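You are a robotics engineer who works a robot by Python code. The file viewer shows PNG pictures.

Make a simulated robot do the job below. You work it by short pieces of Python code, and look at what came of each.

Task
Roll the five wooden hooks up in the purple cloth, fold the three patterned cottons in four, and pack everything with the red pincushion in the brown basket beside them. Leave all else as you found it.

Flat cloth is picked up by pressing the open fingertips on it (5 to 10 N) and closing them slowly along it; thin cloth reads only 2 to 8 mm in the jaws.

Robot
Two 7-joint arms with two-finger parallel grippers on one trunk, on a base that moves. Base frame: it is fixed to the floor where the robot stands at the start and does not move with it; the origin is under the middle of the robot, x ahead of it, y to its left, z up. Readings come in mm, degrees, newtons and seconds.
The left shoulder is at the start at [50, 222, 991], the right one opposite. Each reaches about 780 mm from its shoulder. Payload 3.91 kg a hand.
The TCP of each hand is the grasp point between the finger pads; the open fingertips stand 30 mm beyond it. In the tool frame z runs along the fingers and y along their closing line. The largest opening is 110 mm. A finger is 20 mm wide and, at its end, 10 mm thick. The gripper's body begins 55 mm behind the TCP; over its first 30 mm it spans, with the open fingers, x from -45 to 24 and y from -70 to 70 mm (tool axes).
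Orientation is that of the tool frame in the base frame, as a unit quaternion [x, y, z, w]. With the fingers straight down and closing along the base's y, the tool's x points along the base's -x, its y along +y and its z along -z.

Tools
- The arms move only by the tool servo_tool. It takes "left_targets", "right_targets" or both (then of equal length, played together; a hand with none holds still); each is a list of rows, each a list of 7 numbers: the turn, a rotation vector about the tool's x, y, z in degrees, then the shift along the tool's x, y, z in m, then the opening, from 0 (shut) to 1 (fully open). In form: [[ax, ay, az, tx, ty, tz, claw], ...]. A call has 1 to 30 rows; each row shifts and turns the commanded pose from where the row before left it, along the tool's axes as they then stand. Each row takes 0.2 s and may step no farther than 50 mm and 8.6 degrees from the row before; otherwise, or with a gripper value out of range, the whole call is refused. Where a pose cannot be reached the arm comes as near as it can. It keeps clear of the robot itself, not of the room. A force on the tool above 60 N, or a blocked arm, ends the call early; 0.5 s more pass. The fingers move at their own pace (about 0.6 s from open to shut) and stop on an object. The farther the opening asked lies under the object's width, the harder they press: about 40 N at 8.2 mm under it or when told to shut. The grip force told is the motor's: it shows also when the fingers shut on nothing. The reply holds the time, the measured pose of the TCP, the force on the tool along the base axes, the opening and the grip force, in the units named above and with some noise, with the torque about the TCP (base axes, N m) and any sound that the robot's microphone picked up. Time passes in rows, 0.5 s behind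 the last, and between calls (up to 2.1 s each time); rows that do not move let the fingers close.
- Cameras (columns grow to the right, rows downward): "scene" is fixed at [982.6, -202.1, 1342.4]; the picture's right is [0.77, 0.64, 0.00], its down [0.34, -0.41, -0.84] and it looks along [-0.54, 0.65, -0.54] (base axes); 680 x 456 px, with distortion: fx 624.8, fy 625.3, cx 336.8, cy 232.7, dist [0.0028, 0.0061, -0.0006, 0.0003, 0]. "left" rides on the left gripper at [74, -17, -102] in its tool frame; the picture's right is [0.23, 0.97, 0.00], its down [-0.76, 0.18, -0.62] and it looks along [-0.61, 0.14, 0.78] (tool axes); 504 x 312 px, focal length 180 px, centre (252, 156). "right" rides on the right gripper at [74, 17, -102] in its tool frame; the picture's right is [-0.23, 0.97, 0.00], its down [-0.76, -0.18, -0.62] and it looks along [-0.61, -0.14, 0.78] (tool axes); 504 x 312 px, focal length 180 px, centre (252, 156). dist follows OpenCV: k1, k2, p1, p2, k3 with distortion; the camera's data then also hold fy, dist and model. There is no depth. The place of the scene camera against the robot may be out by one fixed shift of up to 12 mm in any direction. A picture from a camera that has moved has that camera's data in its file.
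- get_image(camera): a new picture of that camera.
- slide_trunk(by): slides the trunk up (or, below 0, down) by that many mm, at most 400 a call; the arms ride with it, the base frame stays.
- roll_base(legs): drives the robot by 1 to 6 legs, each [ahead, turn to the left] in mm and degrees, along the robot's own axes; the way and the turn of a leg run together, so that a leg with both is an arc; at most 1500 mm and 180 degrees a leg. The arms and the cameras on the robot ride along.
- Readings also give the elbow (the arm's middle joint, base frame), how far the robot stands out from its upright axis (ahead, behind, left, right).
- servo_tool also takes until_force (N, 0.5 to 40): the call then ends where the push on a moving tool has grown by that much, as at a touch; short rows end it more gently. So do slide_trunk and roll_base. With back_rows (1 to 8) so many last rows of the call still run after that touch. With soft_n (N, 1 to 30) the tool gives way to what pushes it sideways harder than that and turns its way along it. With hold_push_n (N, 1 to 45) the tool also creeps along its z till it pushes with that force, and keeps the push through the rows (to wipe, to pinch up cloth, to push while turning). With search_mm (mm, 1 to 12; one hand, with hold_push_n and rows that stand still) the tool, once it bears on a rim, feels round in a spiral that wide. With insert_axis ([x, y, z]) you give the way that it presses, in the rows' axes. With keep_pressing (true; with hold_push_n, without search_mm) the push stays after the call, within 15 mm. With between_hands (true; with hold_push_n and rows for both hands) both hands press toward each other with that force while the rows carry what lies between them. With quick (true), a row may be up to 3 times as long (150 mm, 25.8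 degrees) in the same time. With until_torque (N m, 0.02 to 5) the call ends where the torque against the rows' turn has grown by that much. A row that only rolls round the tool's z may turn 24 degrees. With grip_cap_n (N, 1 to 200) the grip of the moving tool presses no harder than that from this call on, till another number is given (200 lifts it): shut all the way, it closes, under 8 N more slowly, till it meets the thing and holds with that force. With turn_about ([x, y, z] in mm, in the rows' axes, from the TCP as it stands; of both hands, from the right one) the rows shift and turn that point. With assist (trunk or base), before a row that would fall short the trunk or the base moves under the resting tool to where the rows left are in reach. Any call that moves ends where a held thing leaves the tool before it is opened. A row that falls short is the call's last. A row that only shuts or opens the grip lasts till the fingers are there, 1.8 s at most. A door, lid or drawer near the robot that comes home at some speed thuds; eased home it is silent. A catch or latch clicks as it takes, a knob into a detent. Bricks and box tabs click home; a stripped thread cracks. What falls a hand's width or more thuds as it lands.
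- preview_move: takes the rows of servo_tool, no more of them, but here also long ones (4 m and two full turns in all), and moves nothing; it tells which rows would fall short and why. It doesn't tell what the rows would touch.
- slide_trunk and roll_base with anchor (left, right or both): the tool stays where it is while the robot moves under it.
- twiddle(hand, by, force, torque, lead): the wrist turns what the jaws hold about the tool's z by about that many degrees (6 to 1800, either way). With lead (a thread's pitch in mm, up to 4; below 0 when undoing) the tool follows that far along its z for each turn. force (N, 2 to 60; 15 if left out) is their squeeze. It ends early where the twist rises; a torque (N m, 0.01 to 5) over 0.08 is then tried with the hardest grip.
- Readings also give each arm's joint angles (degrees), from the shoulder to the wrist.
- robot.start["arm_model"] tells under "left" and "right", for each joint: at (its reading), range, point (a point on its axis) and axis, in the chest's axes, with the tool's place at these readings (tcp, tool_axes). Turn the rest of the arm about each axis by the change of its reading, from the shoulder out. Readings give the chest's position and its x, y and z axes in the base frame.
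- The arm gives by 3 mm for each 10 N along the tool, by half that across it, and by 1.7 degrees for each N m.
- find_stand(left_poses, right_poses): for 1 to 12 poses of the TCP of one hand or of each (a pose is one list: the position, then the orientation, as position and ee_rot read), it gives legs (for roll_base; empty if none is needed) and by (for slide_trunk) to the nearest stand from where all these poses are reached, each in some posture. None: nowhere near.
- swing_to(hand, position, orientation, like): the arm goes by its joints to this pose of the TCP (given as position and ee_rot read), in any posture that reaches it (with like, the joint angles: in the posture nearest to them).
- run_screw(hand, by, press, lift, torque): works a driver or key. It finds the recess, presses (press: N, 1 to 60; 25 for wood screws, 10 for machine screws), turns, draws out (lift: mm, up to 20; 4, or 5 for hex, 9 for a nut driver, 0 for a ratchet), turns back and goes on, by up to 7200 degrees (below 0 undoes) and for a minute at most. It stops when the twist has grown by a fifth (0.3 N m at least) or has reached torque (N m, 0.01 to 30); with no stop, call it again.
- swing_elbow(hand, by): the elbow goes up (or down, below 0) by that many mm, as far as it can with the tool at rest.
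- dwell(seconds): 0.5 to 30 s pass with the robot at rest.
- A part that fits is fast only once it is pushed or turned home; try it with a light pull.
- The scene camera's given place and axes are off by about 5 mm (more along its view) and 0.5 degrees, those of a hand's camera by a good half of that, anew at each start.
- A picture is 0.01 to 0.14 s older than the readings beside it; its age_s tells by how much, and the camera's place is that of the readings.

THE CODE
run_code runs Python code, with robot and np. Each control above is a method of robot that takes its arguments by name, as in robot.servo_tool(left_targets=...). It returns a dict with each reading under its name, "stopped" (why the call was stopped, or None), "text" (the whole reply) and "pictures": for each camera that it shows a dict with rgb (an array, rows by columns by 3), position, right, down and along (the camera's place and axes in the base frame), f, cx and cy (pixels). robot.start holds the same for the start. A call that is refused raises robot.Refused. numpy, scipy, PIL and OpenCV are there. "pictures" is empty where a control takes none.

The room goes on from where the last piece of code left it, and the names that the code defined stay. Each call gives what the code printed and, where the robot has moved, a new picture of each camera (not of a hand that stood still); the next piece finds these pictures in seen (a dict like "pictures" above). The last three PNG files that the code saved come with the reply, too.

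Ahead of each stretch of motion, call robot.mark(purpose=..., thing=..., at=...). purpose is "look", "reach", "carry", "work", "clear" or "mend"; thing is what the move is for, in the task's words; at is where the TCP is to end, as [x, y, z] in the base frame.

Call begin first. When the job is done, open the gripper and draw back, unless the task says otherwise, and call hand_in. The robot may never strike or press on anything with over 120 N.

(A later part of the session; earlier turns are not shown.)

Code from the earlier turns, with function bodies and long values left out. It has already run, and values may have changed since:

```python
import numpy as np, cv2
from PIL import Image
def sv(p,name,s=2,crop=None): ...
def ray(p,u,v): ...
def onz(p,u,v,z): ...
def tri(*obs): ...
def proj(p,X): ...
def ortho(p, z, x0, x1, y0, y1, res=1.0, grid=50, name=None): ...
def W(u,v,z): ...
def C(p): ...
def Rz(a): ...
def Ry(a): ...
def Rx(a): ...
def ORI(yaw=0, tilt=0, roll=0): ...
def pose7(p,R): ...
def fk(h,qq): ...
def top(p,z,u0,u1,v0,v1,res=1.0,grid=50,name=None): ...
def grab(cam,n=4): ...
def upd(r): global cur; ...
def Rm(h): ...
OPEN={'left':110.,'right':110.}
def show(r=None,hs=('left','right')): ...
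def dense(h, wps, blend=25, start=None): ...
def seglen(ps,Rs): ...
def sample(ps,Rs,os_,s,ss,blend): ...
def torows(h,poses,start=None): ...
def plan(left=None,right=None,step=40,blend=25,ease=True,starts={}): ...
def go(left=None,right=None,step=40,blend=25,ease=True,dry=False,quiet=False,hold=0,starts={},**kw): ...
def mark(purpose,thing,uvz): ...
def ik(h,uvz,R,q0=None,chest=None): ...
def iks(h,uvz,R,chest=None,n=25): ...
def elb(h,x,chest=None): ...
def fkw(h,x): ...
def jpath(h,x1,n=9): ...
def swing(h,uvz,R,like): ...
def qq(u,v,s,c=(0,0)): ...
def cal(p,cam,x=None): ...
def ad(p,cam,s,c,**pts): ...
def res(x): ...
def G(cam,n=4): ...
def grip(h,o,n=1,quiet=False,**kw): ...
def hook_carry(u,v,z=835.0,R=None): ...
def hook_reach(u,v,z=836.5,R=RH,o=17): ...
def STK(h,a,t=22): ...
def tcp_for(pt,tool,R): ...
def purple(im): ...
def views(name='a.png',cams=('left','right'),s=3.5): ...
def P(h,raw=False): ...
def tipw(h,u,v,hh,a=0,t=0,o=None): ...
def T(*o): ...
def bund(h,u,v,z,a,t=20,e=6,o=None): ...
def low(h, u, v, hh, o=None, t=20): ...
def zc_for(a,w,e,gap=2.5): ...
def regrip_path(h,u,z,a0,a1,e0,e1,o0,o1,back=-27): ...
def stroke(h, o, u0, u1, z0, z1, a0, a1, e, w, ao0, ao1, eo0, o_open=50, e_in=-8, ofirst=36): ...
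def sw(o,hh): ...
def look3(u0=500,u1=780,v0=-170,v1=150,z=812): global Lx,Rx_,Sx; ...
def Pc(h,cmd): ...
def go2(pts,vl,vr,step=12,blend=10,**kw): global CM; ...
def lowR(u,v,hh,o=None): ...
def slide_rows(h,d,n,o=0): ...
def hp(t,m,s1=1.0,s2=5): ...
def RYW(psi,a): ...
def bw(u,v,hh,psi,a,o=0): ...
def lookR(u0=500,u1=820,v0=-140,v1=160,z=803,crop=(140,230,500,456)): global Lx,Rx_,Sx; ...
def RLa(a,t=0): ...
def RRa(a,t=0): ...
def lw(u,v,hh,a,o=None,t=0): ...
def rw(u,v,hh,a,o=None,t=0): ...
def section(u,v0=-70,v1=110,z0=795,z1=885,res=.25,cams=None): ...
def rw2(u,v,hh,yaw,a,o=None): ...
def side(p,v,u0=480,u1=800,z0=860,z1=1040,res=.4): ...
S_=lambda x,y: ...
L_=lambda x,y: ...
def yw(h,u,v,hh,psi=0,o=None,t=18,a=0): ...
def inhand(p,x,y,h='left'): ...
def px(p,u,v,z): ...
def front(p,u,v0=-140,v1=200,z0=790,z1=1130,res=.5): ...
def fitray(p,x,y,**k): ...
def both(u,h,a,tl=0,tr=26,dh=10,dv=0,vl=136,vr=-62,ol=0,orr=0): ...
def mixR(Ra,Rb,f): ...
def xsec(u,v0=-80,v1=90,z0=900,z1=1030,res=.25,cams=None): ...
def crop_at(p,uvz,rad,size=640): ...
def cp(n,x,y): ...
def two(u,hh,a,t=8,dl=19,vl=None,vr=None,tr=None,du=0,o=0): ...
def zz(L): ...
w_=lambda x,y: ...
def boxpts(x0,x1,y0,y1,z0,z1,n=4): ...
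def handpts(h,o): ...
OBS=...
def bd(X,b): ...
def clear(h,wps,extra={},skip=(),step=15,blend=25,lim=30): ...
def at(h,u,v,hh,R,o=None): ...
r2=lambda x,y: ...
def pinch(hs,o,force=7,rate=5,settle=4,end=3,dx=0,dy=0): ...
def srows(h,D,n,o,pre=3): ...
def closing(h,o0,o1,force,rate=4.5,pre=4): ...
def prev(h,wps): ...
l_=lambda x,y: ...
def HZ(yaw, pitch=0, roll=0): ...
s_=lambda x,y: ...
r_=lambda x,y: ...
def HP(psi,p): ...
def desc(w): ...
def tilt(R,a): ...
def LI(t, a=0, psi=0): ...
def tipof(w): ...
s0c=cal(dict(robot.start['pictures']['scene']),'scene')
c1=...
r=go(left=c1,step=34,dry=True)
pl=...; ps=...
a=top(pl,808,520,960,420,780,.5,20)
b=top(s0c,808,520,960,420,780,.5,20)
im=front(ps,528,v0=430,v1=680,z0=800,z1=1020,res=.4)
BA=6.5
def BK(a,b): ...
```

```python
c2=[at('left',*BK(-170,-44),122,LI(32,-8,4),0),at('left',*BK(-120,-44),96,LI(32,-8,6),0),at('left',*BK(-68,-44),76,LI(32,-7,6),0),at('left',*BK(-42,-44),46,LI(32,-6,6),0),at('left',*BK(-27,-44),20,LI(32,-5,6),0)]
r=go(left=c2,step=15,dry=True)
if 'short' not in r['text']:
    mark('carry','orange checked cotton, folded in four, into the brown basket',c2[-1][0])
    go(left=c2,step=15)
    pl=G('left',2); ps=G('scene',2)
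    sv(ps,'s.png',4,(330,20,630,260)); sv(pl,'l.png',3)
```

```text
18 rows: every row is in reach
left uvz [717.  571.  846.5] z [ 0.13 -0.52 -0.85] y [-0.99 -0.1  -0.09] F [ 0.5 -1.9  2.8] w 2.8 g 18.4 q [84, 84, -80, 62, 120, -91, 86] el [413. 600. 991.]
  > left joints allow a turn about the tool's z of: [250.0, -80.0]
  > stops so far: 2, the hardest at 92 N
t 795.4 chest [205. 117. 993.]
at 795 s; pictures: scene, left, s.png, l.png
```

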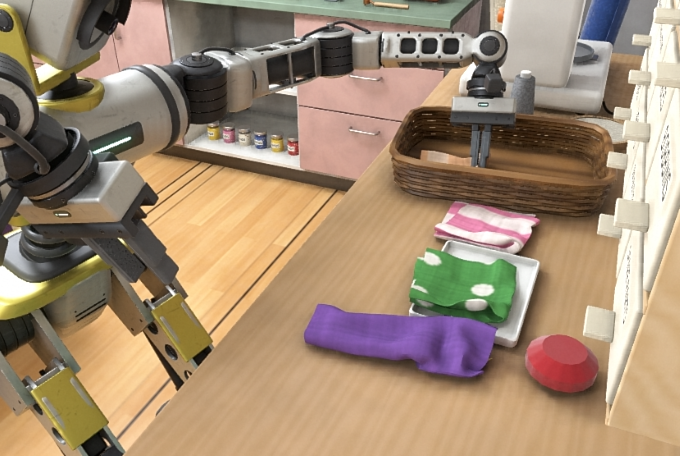

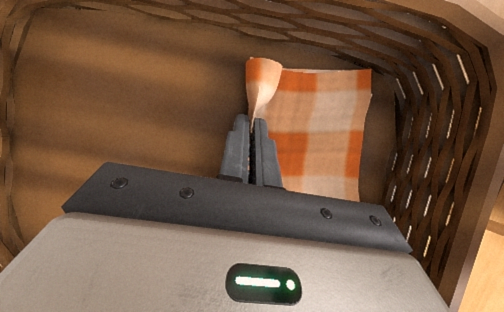

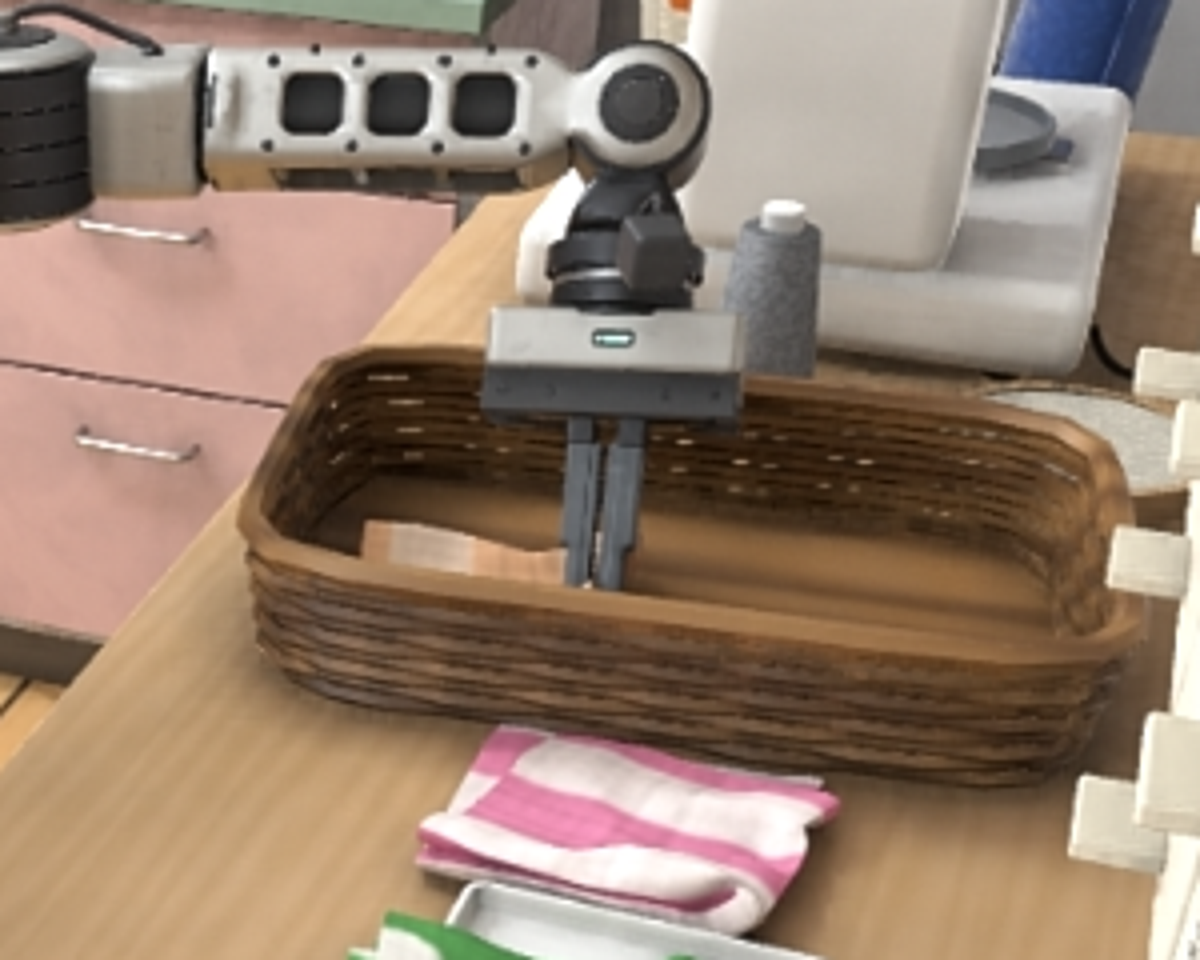

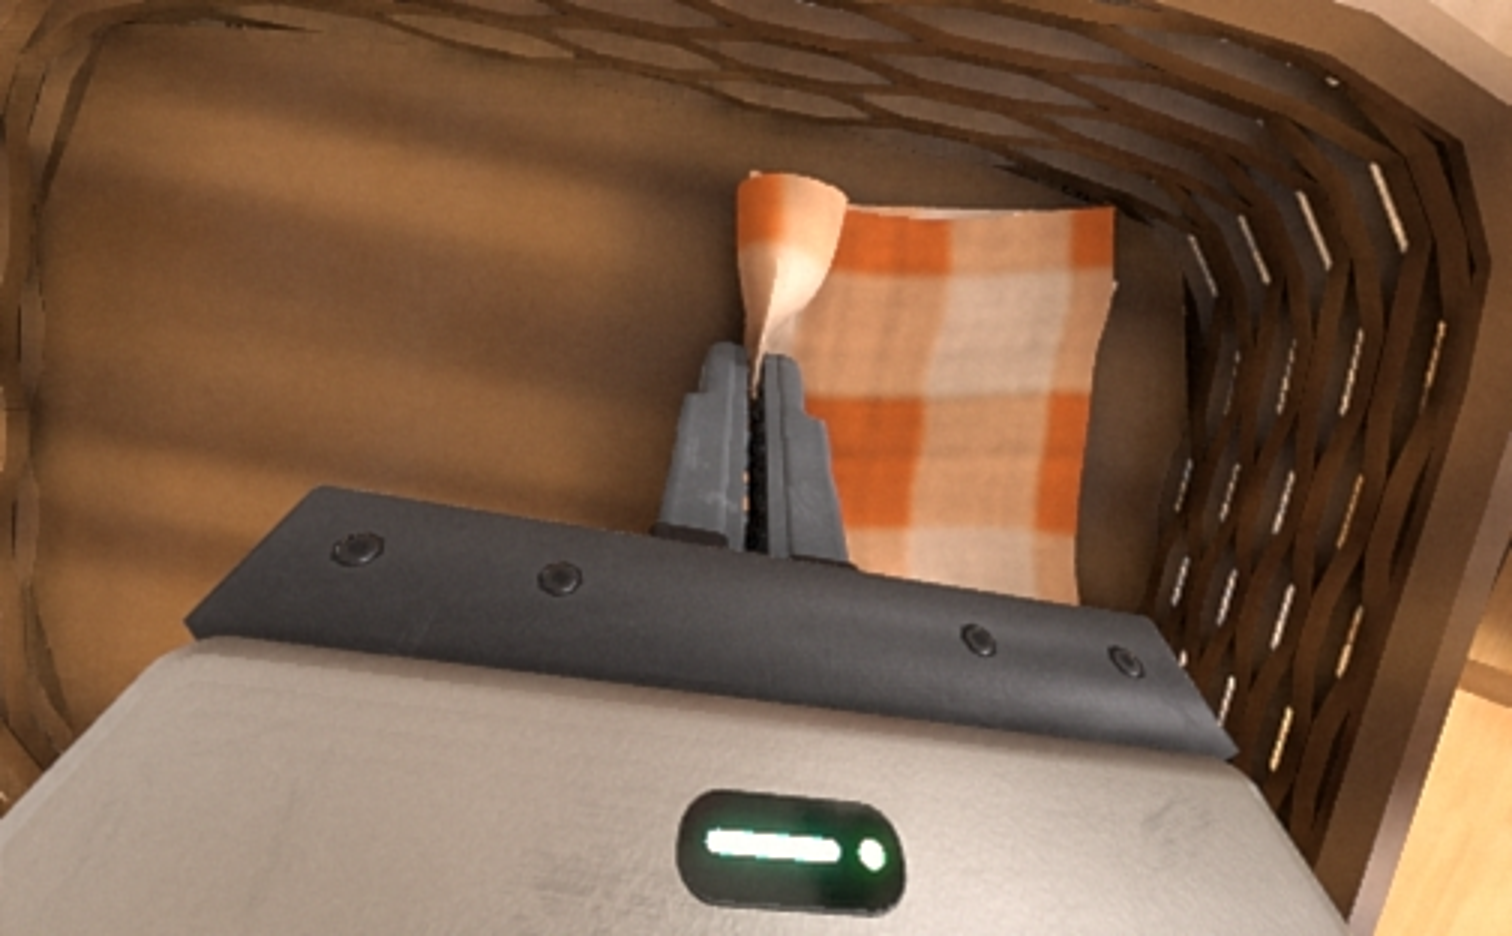

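```python
rl=[at('left',*BK(-17,-44),19,LI(32,-3,6),16),at('left',*BK(-6,-44),21,LI(32,-2,6),26),at('left',*BK(8,-44),32,LI(32,-2,6),28),at('left',*BK(18,-44),60,LI(30,-4,6),30),at('left',*BK(15,-60),115,LI(24,-8,4),40)]
r=go(left=rl,step=12,blend=8,dry=True)
if 'short' not in r['text']:
    mark('clear','orange checked cotton in the basket',rl[-1][0])
    go(left=rl,step=12,blend=8)
    pl=G('left',2); ps=G('scene',2)
    sv(ps,'s.png',4,(330,20,630,300)); sv(pl,'l.png',3); top(pl,808,560,900,320,720,.4,20,'t.png')
```

```text
12 rows: every row is in reach
left uvz [759.1 557.4 944. ] z [ 0.15 -0.4  -0.9 ] y [-0.99 -0.07 -0.14] F [-0.6 -1.5 -1.4] w 38.9 g 0.2 q [104, 72, -81, 52, 105, -103, 91] el [ 464.  572. 1022.]
  > left joints allow a turn about the tool's z of: [260.0, -80.0]
  > stops so far: 2, the hardest at 92 N
t 798.3 chest [205. 117. 992.]
at 798 s; pictures: scene, left, s.png, l.png, t.png
```

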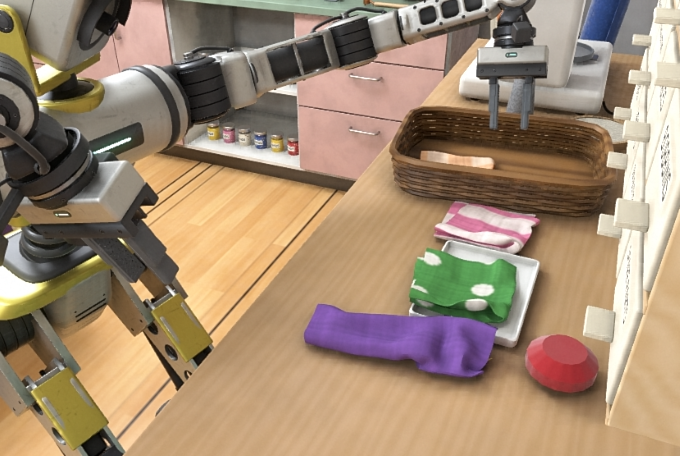

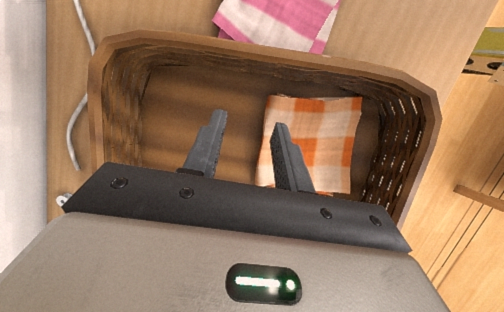

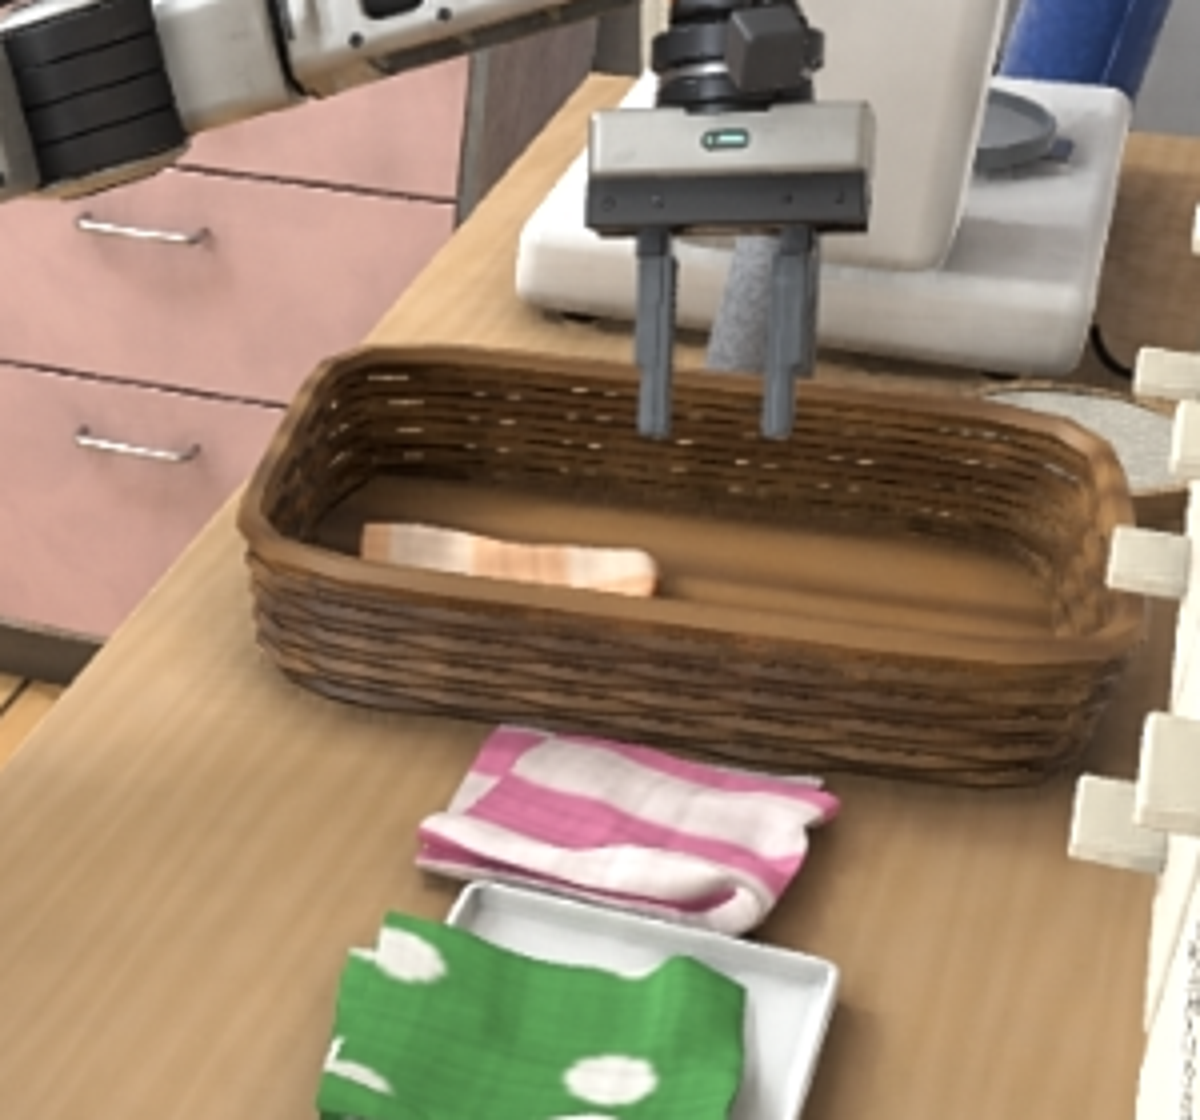

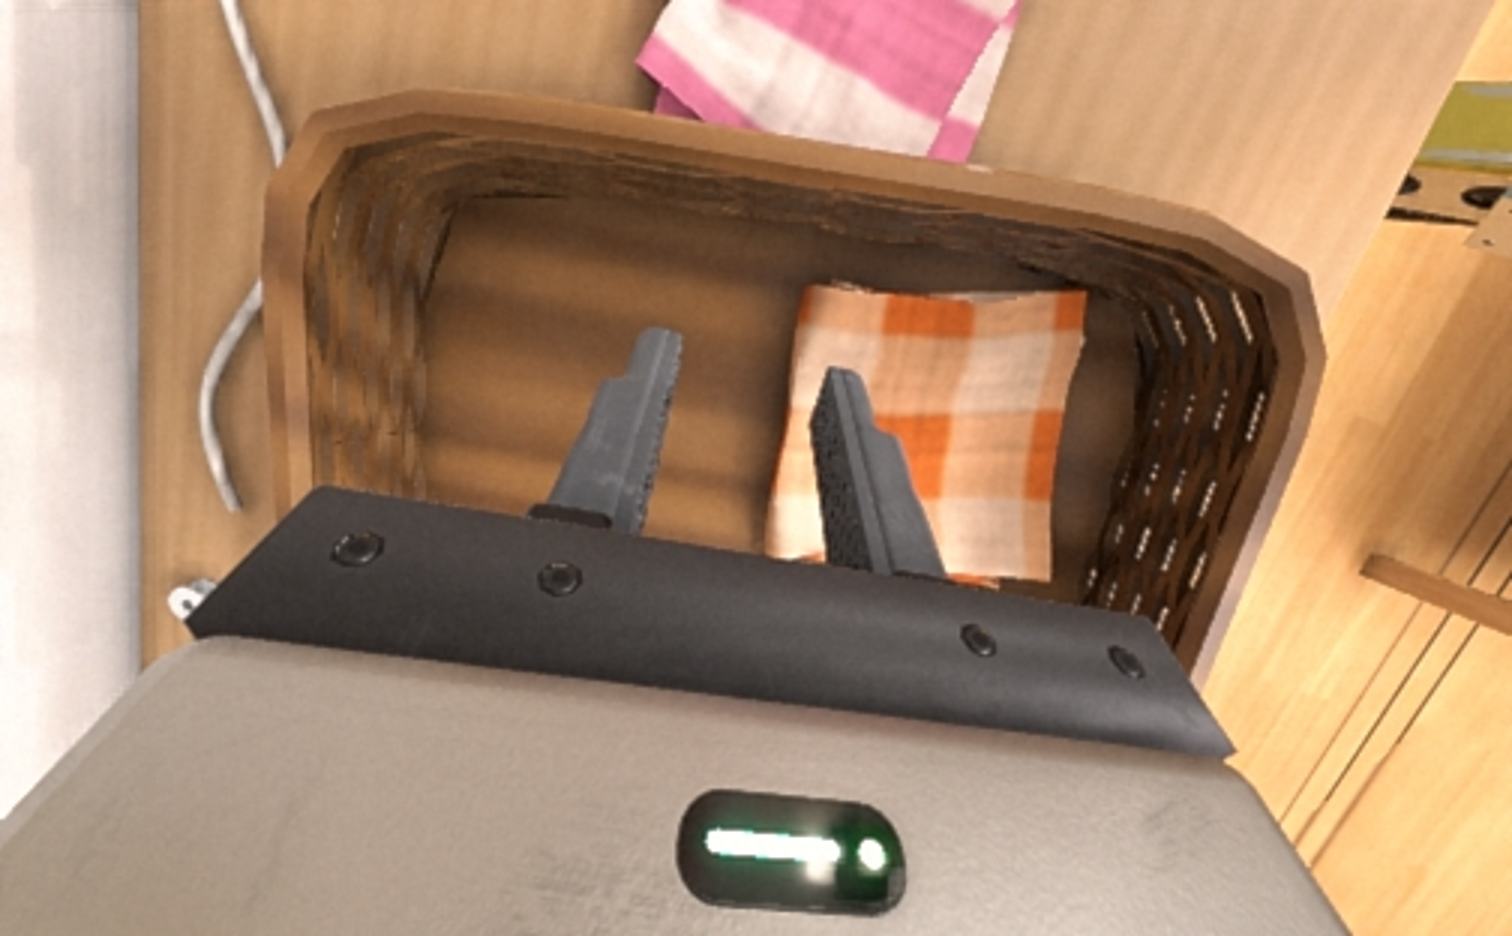

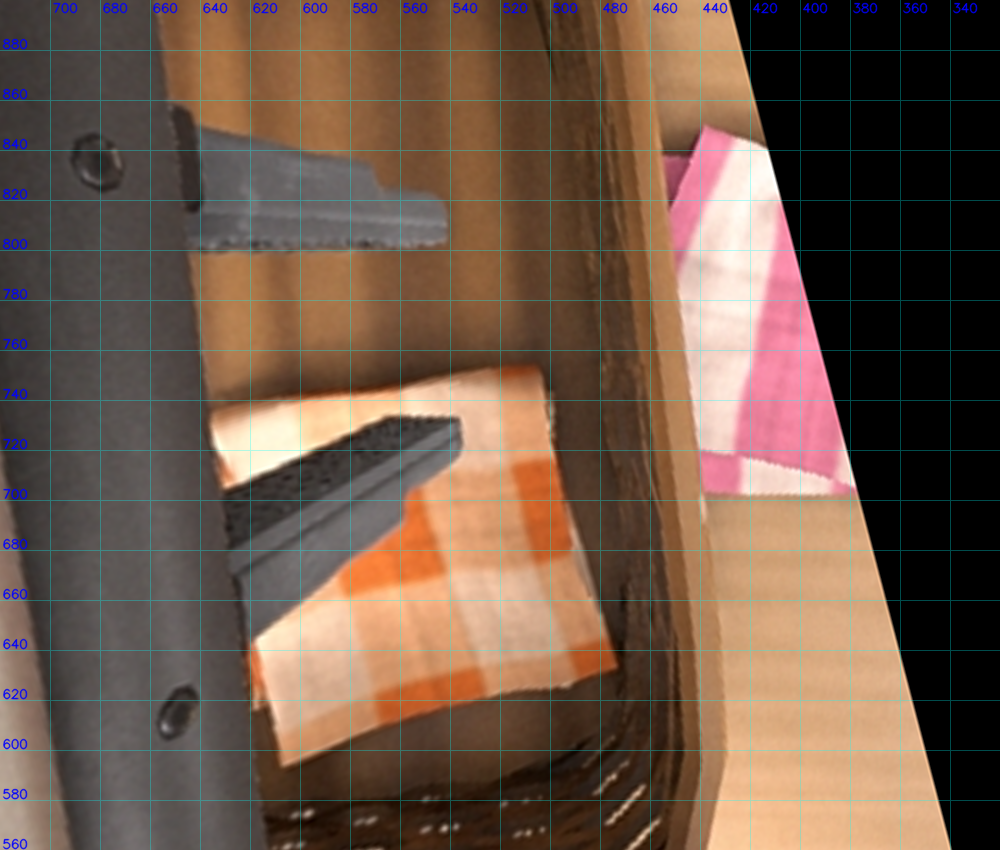

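```python
OBS['basket']=(555,932,452,745,800,870)
h1=[at('left',795,460,118,LI(18,-6,2),46),at('left',822,402,80,LI(13,-2,0),48),at('left',826,400,45,LI(12,0,0),48)]
clear('left',h1,lim=45)
r=go(left=h1,step=34,dry=True)
if 'short' not in r['text']:
    mark('reach','pink striped cotton, at its crease',h1[-1][0])
    go(left=h1,step=34)
    pl=G('left',2); ps=G('scene',3)
    sv(ps,'s.png',7,(420,150,570,280)); sv(pl,'l.png',3); top(pl,808,680,900,310,500,.25,20,'t.png')
```

```text
{('fing', 'table'): (43, 14, 15), ('fing', 'basket'): (28, 9, 15)}
8 rows: every row is in reach
left uvz [826.4 405.6 874.9] z [ 0.01 -0.21 -0.98] y [-1.   -0.   -0.01] F [-1.2 -1.7  1.6] w 46.8 g 0.1 q [95, 51, -84, 53, 98, -96, 106] el [ 545.  494. 1012.]
  > left joints allow a turn about the tool's z of: [270.0, -60.0]
  > stops so far: 2, the hardest at 92 N
t 800.4 chest [205. 117. 992.]
at 800 s; pictures: scene, left, s.png, l.png, t.png
```

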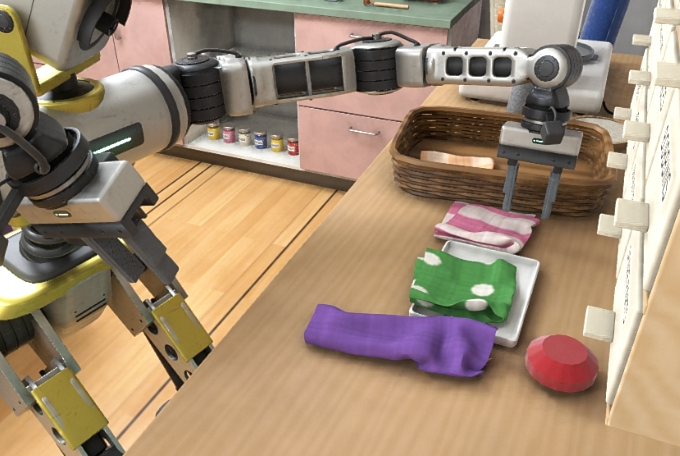

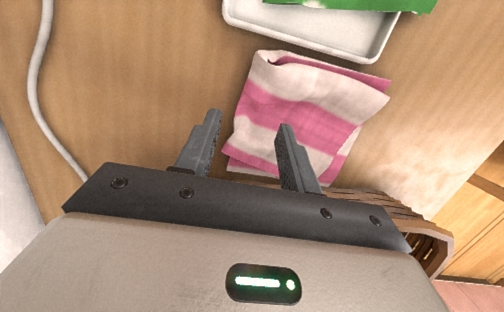

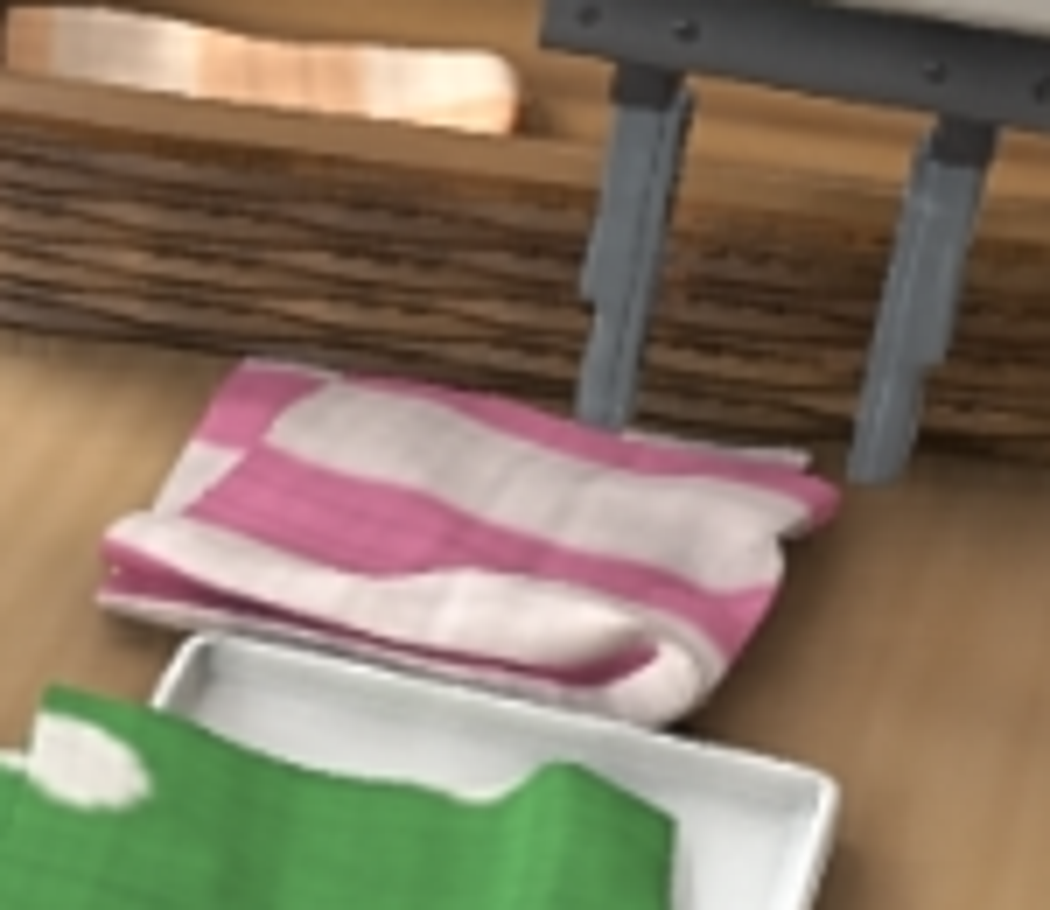

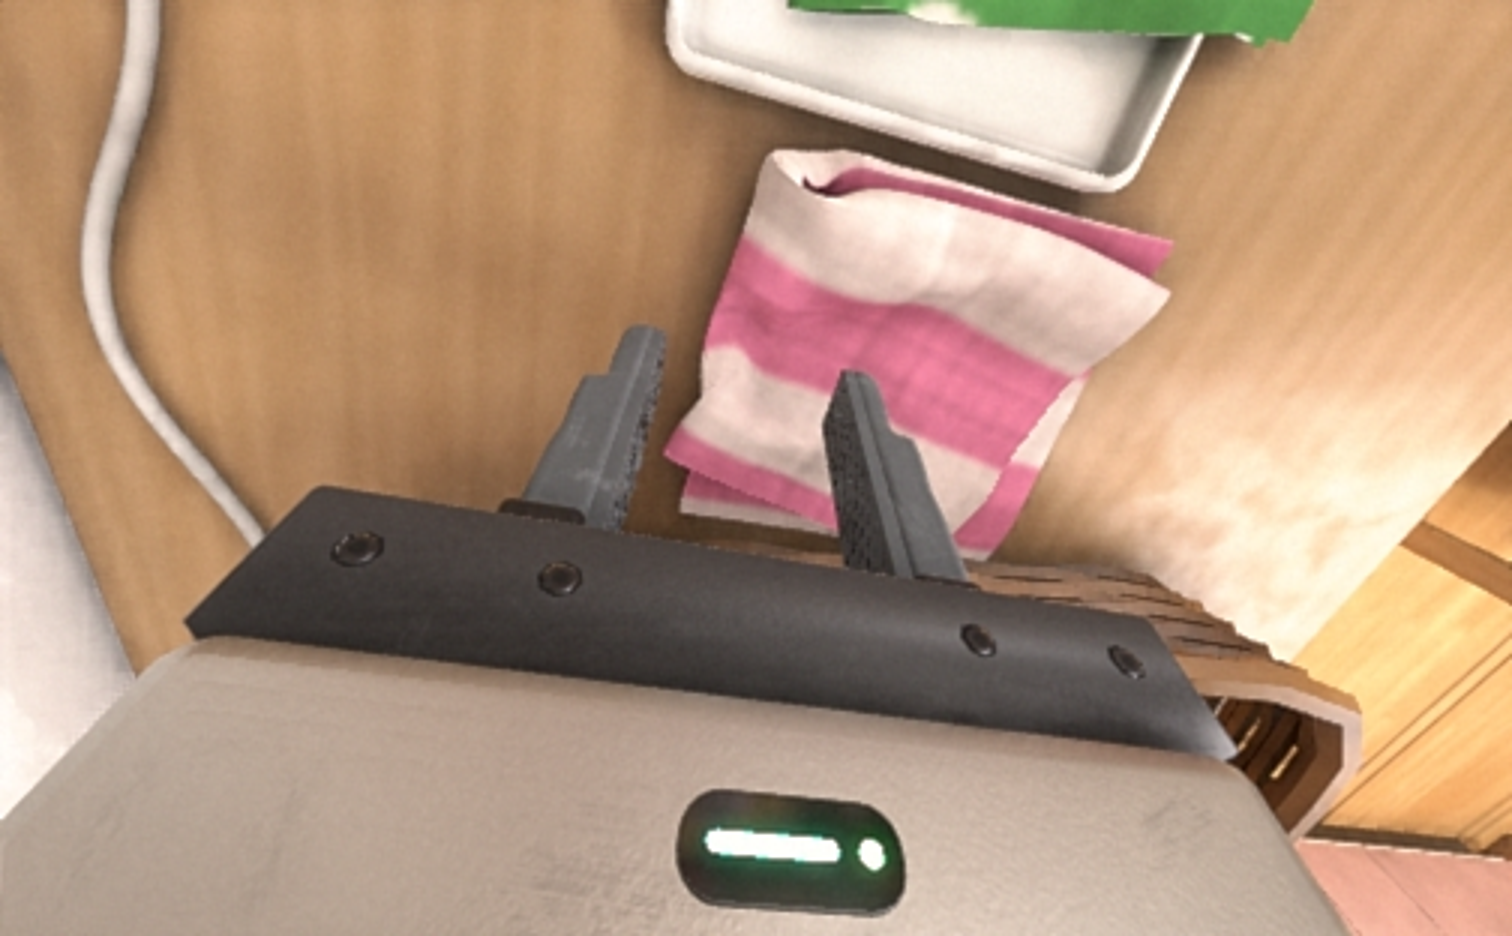

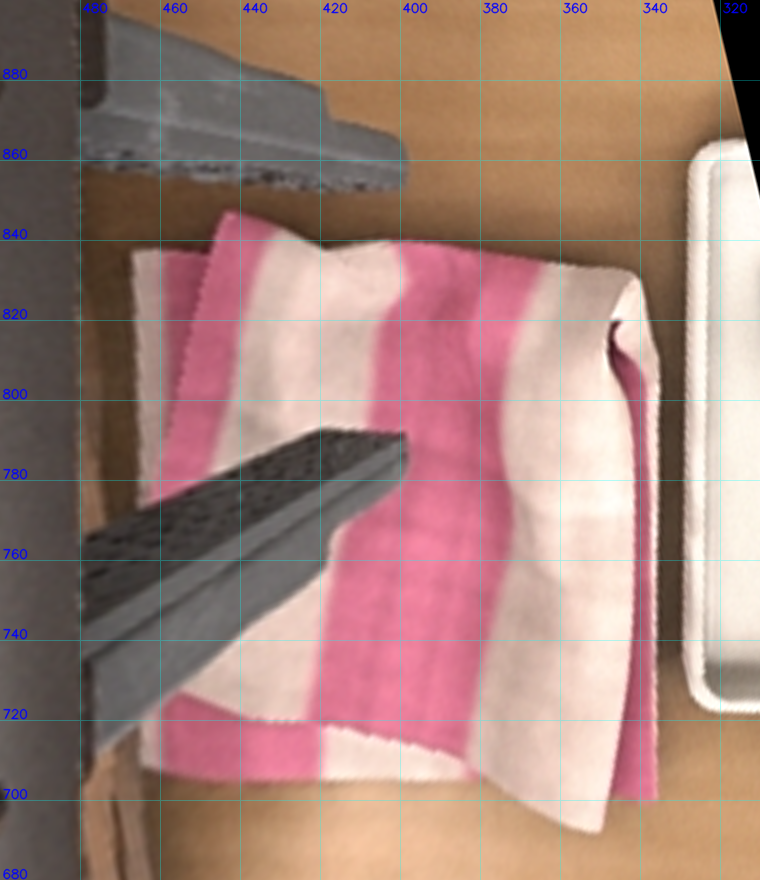

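```python
w=at('left',822,398,10,LI(12,0,0),48)
mark('reach','pink striped cotton, at its crease',w[0])
go(left=[w],step=18,quiet=True)
mark('work','pink striped cotton: pinch its crease',w[0])
closing('left',48,22,7,pre=5)
pl=G('left',2); ps=G('scene',3)
sv(ps,'s.png',7,(420,150,570,280)); sv(pl,'l.png',4,(130,0,450,220))
```

```text
left uvz [821.8 402.  833.9] z [-0.01 -0.21 -0.98] y [-1.    0.    0.01] F [-2.6 -1.3  7.3] w 22.1 g 1.1 q [91, 52, -86, 55, 100, -92, 106] el [541. 499. 997.]
  > left joints allow a turn about the tool's z of: [270.0, -60.0]
  > stops so far: 2, the hardest at 92 N
t 804.0 chest [204. 117. 992.]
at 804 s; pictures: scene, left, s.png, l.png
```

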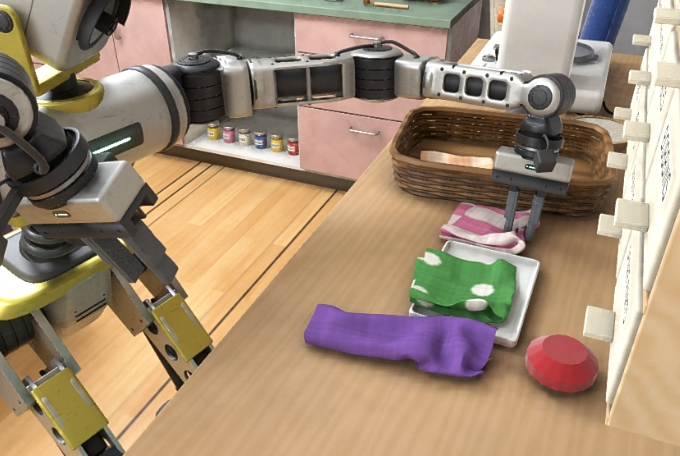

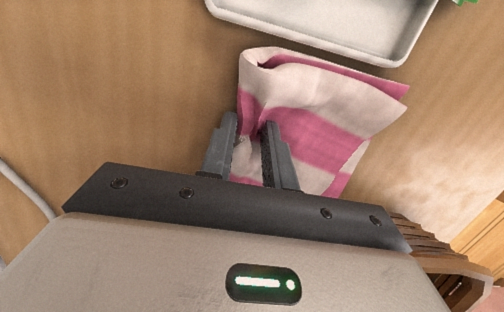

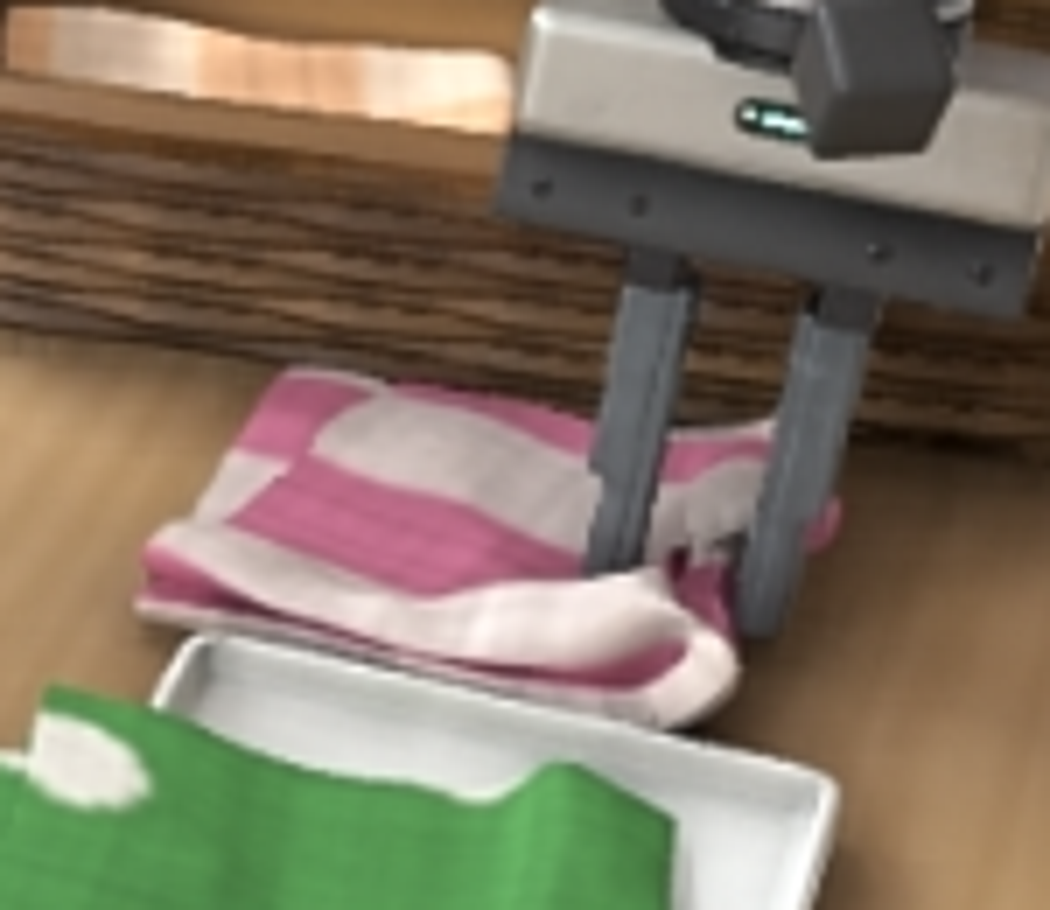

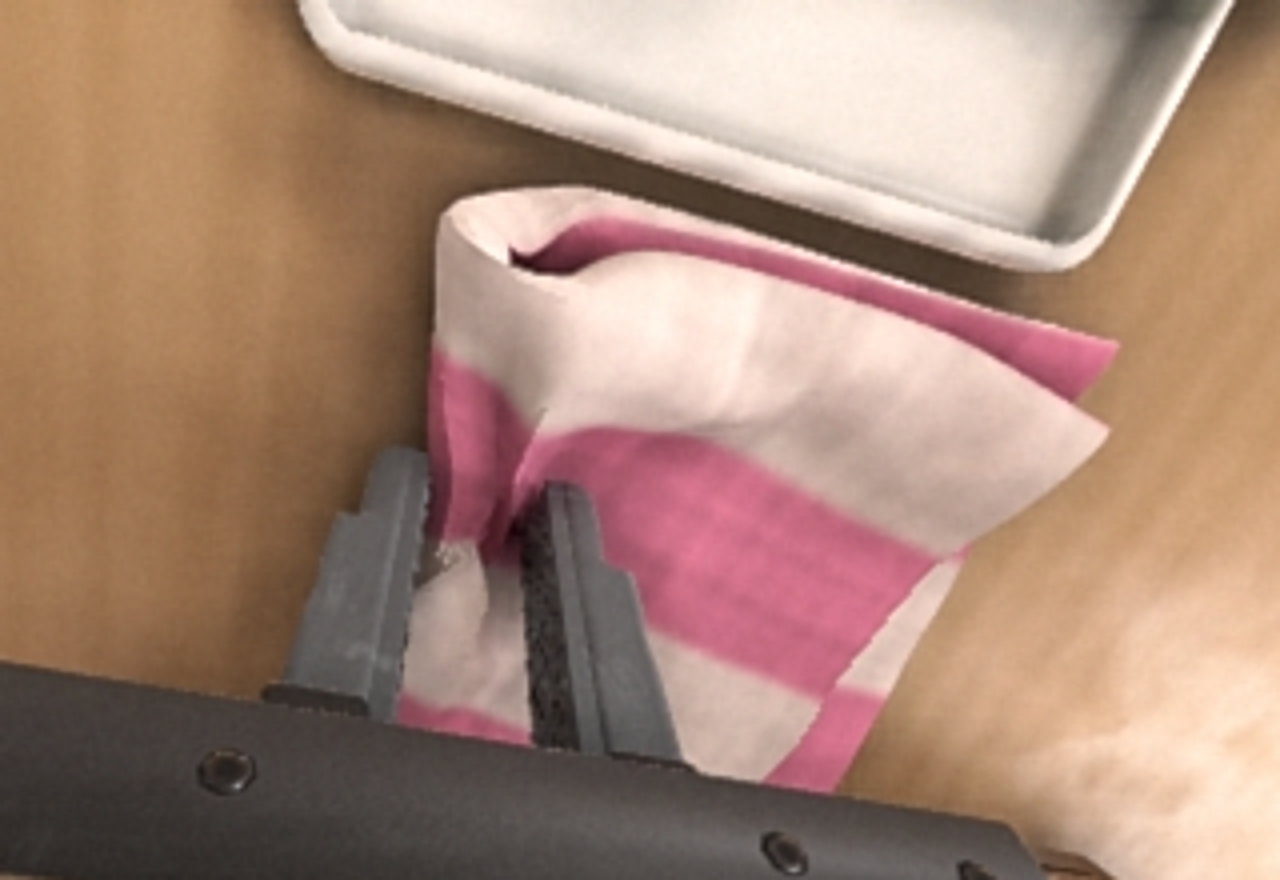

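```python
r=upd(robot.servo_tool(left_targets=[[0,0,0,0,0,0,0.0]]*3,hold_push_n=7)); OPEN['left']=0; show(r,('left',))
pl=G('left',2); ps=G('scene',3)
sv(ps,'s.png',7,(420,150,570,280)); sv(pl,'l.png',4,(130,0,450,220))
```

```text
left uvz [822.2 401.8 834. ] z [-0.   -0.22 -0.98] y [-1.  0.  0.] F [ 0.1 -2.1  7.4] w 5.3 g 8.6 q [91, 52, -86, 56, 100, -91, 106] el [542. 500. 997.]
  > left joints allow a turn about the tool's z of: [270.0, -60.0]
  > stops so far: 2, the hardest at 92 N
t 809.6 chest [205. 117. 992.]
at 810 s; pictures: scene, left, s.png, l.png
```

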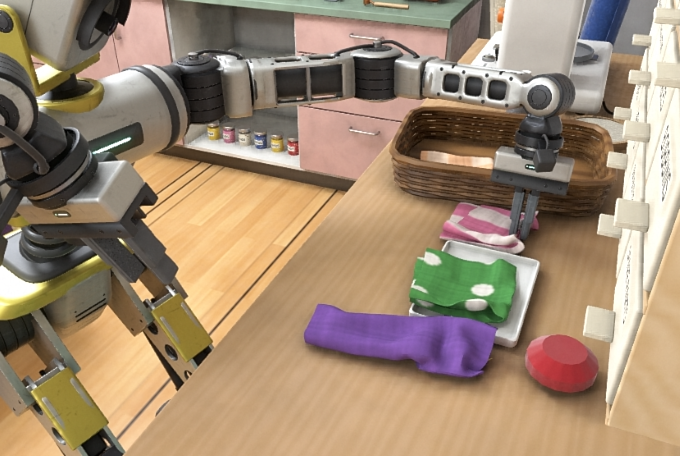

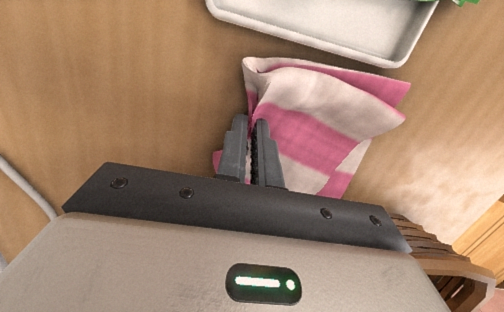

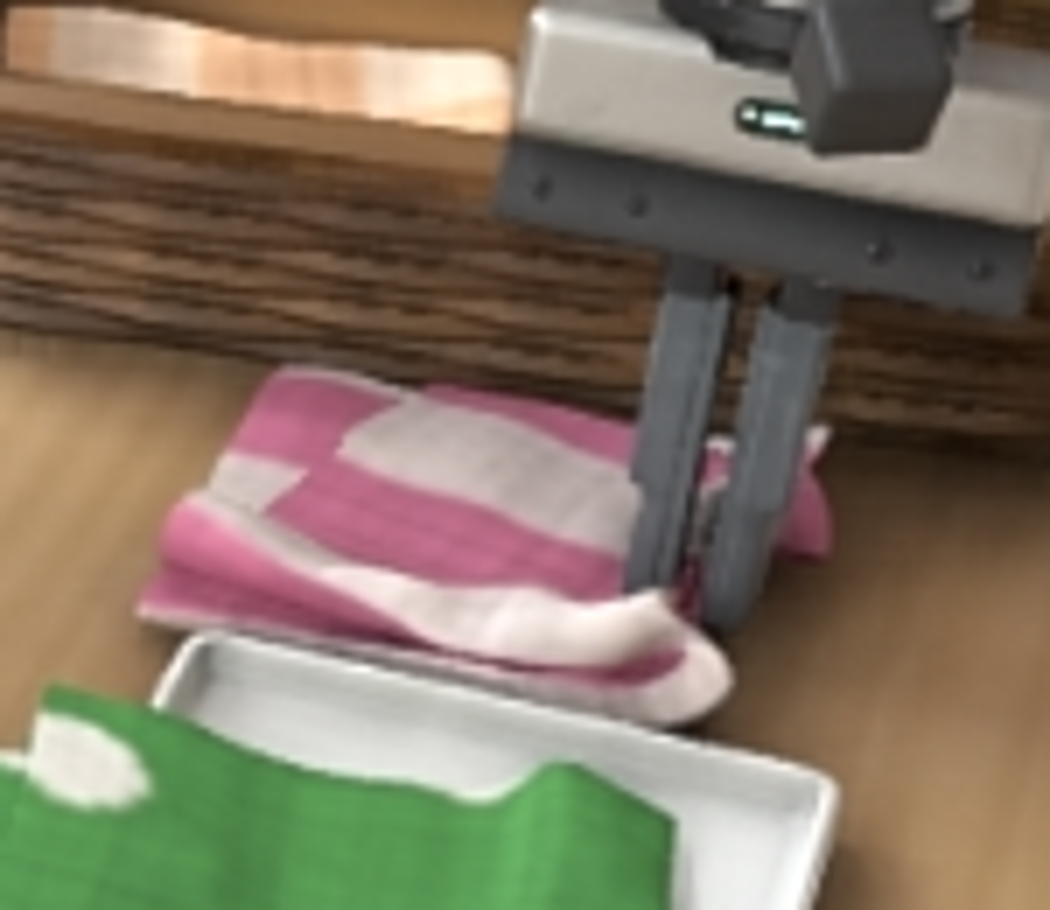

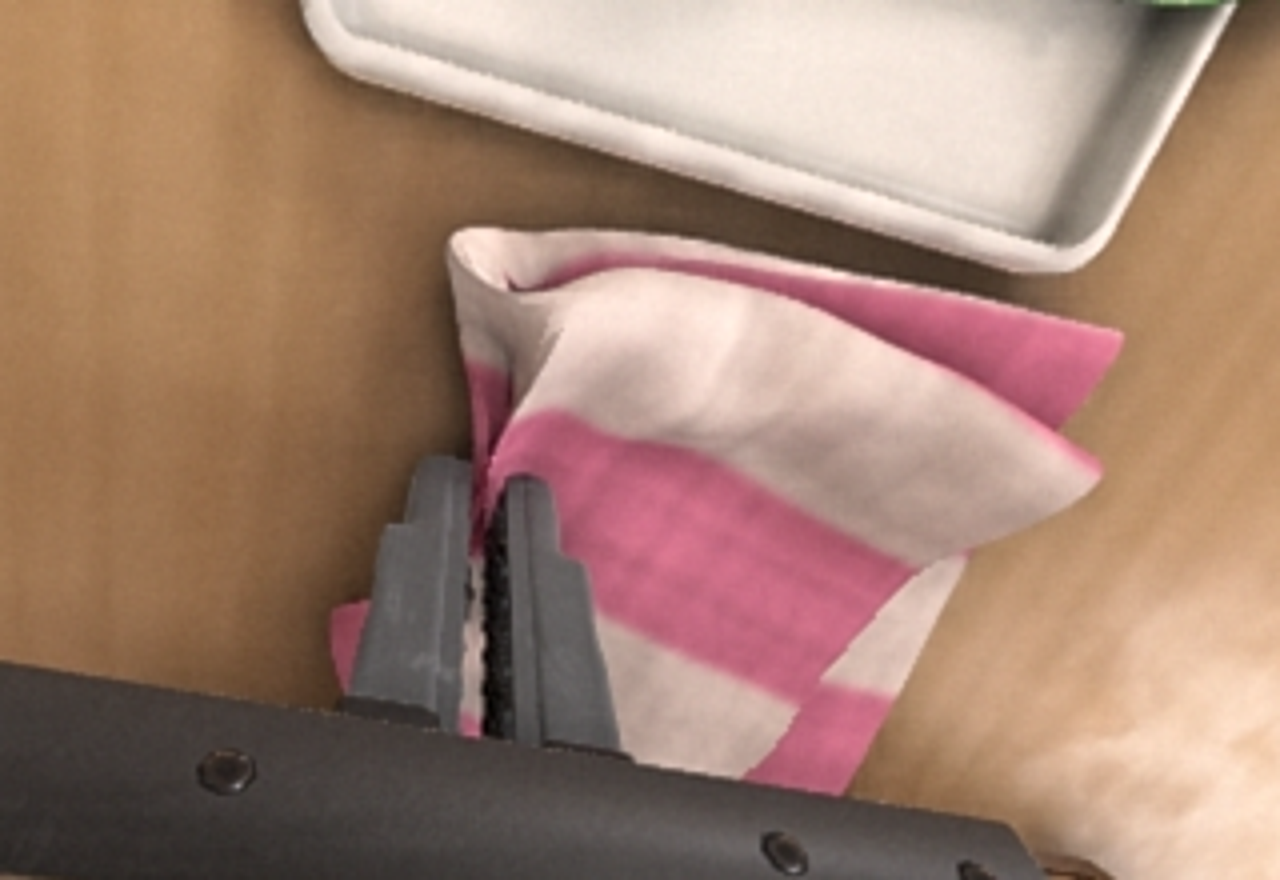

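```python
w=[at('left',818,398,35,LI(12,0,0),0),at('left',795,396,72,LI(12,0,0),0)]
mark('carry','pink striped cotton, folded in four, to the brown basket',w[-1][0])
go(left=w,step=18)
pl=G('left',2); ps=G('scene',3)
sv(ps,'s.png',7,(420,130,570,280)); sv(pl,'l.png',4,(130,0,450,220))
```

```text
left uvz [794.6 402.5 900.4] z [ 0.   -0.2  -0.98] y [-1.  0. -0.] F [-1.3 -0.8  0.2] w 4.8 g 5.8 q [97, 57, -83, 65, 99, -99, 112] el [ 524.  519. 1018.]
  > left joints allow a turn about the tool's z of: [280.0, -60.0]
  > stops so far: 2, the hardest at 92 N
t 811.3 chest [205. 117. 992.]
at 811 s; pictures: scene, left, s.png, l.png
```

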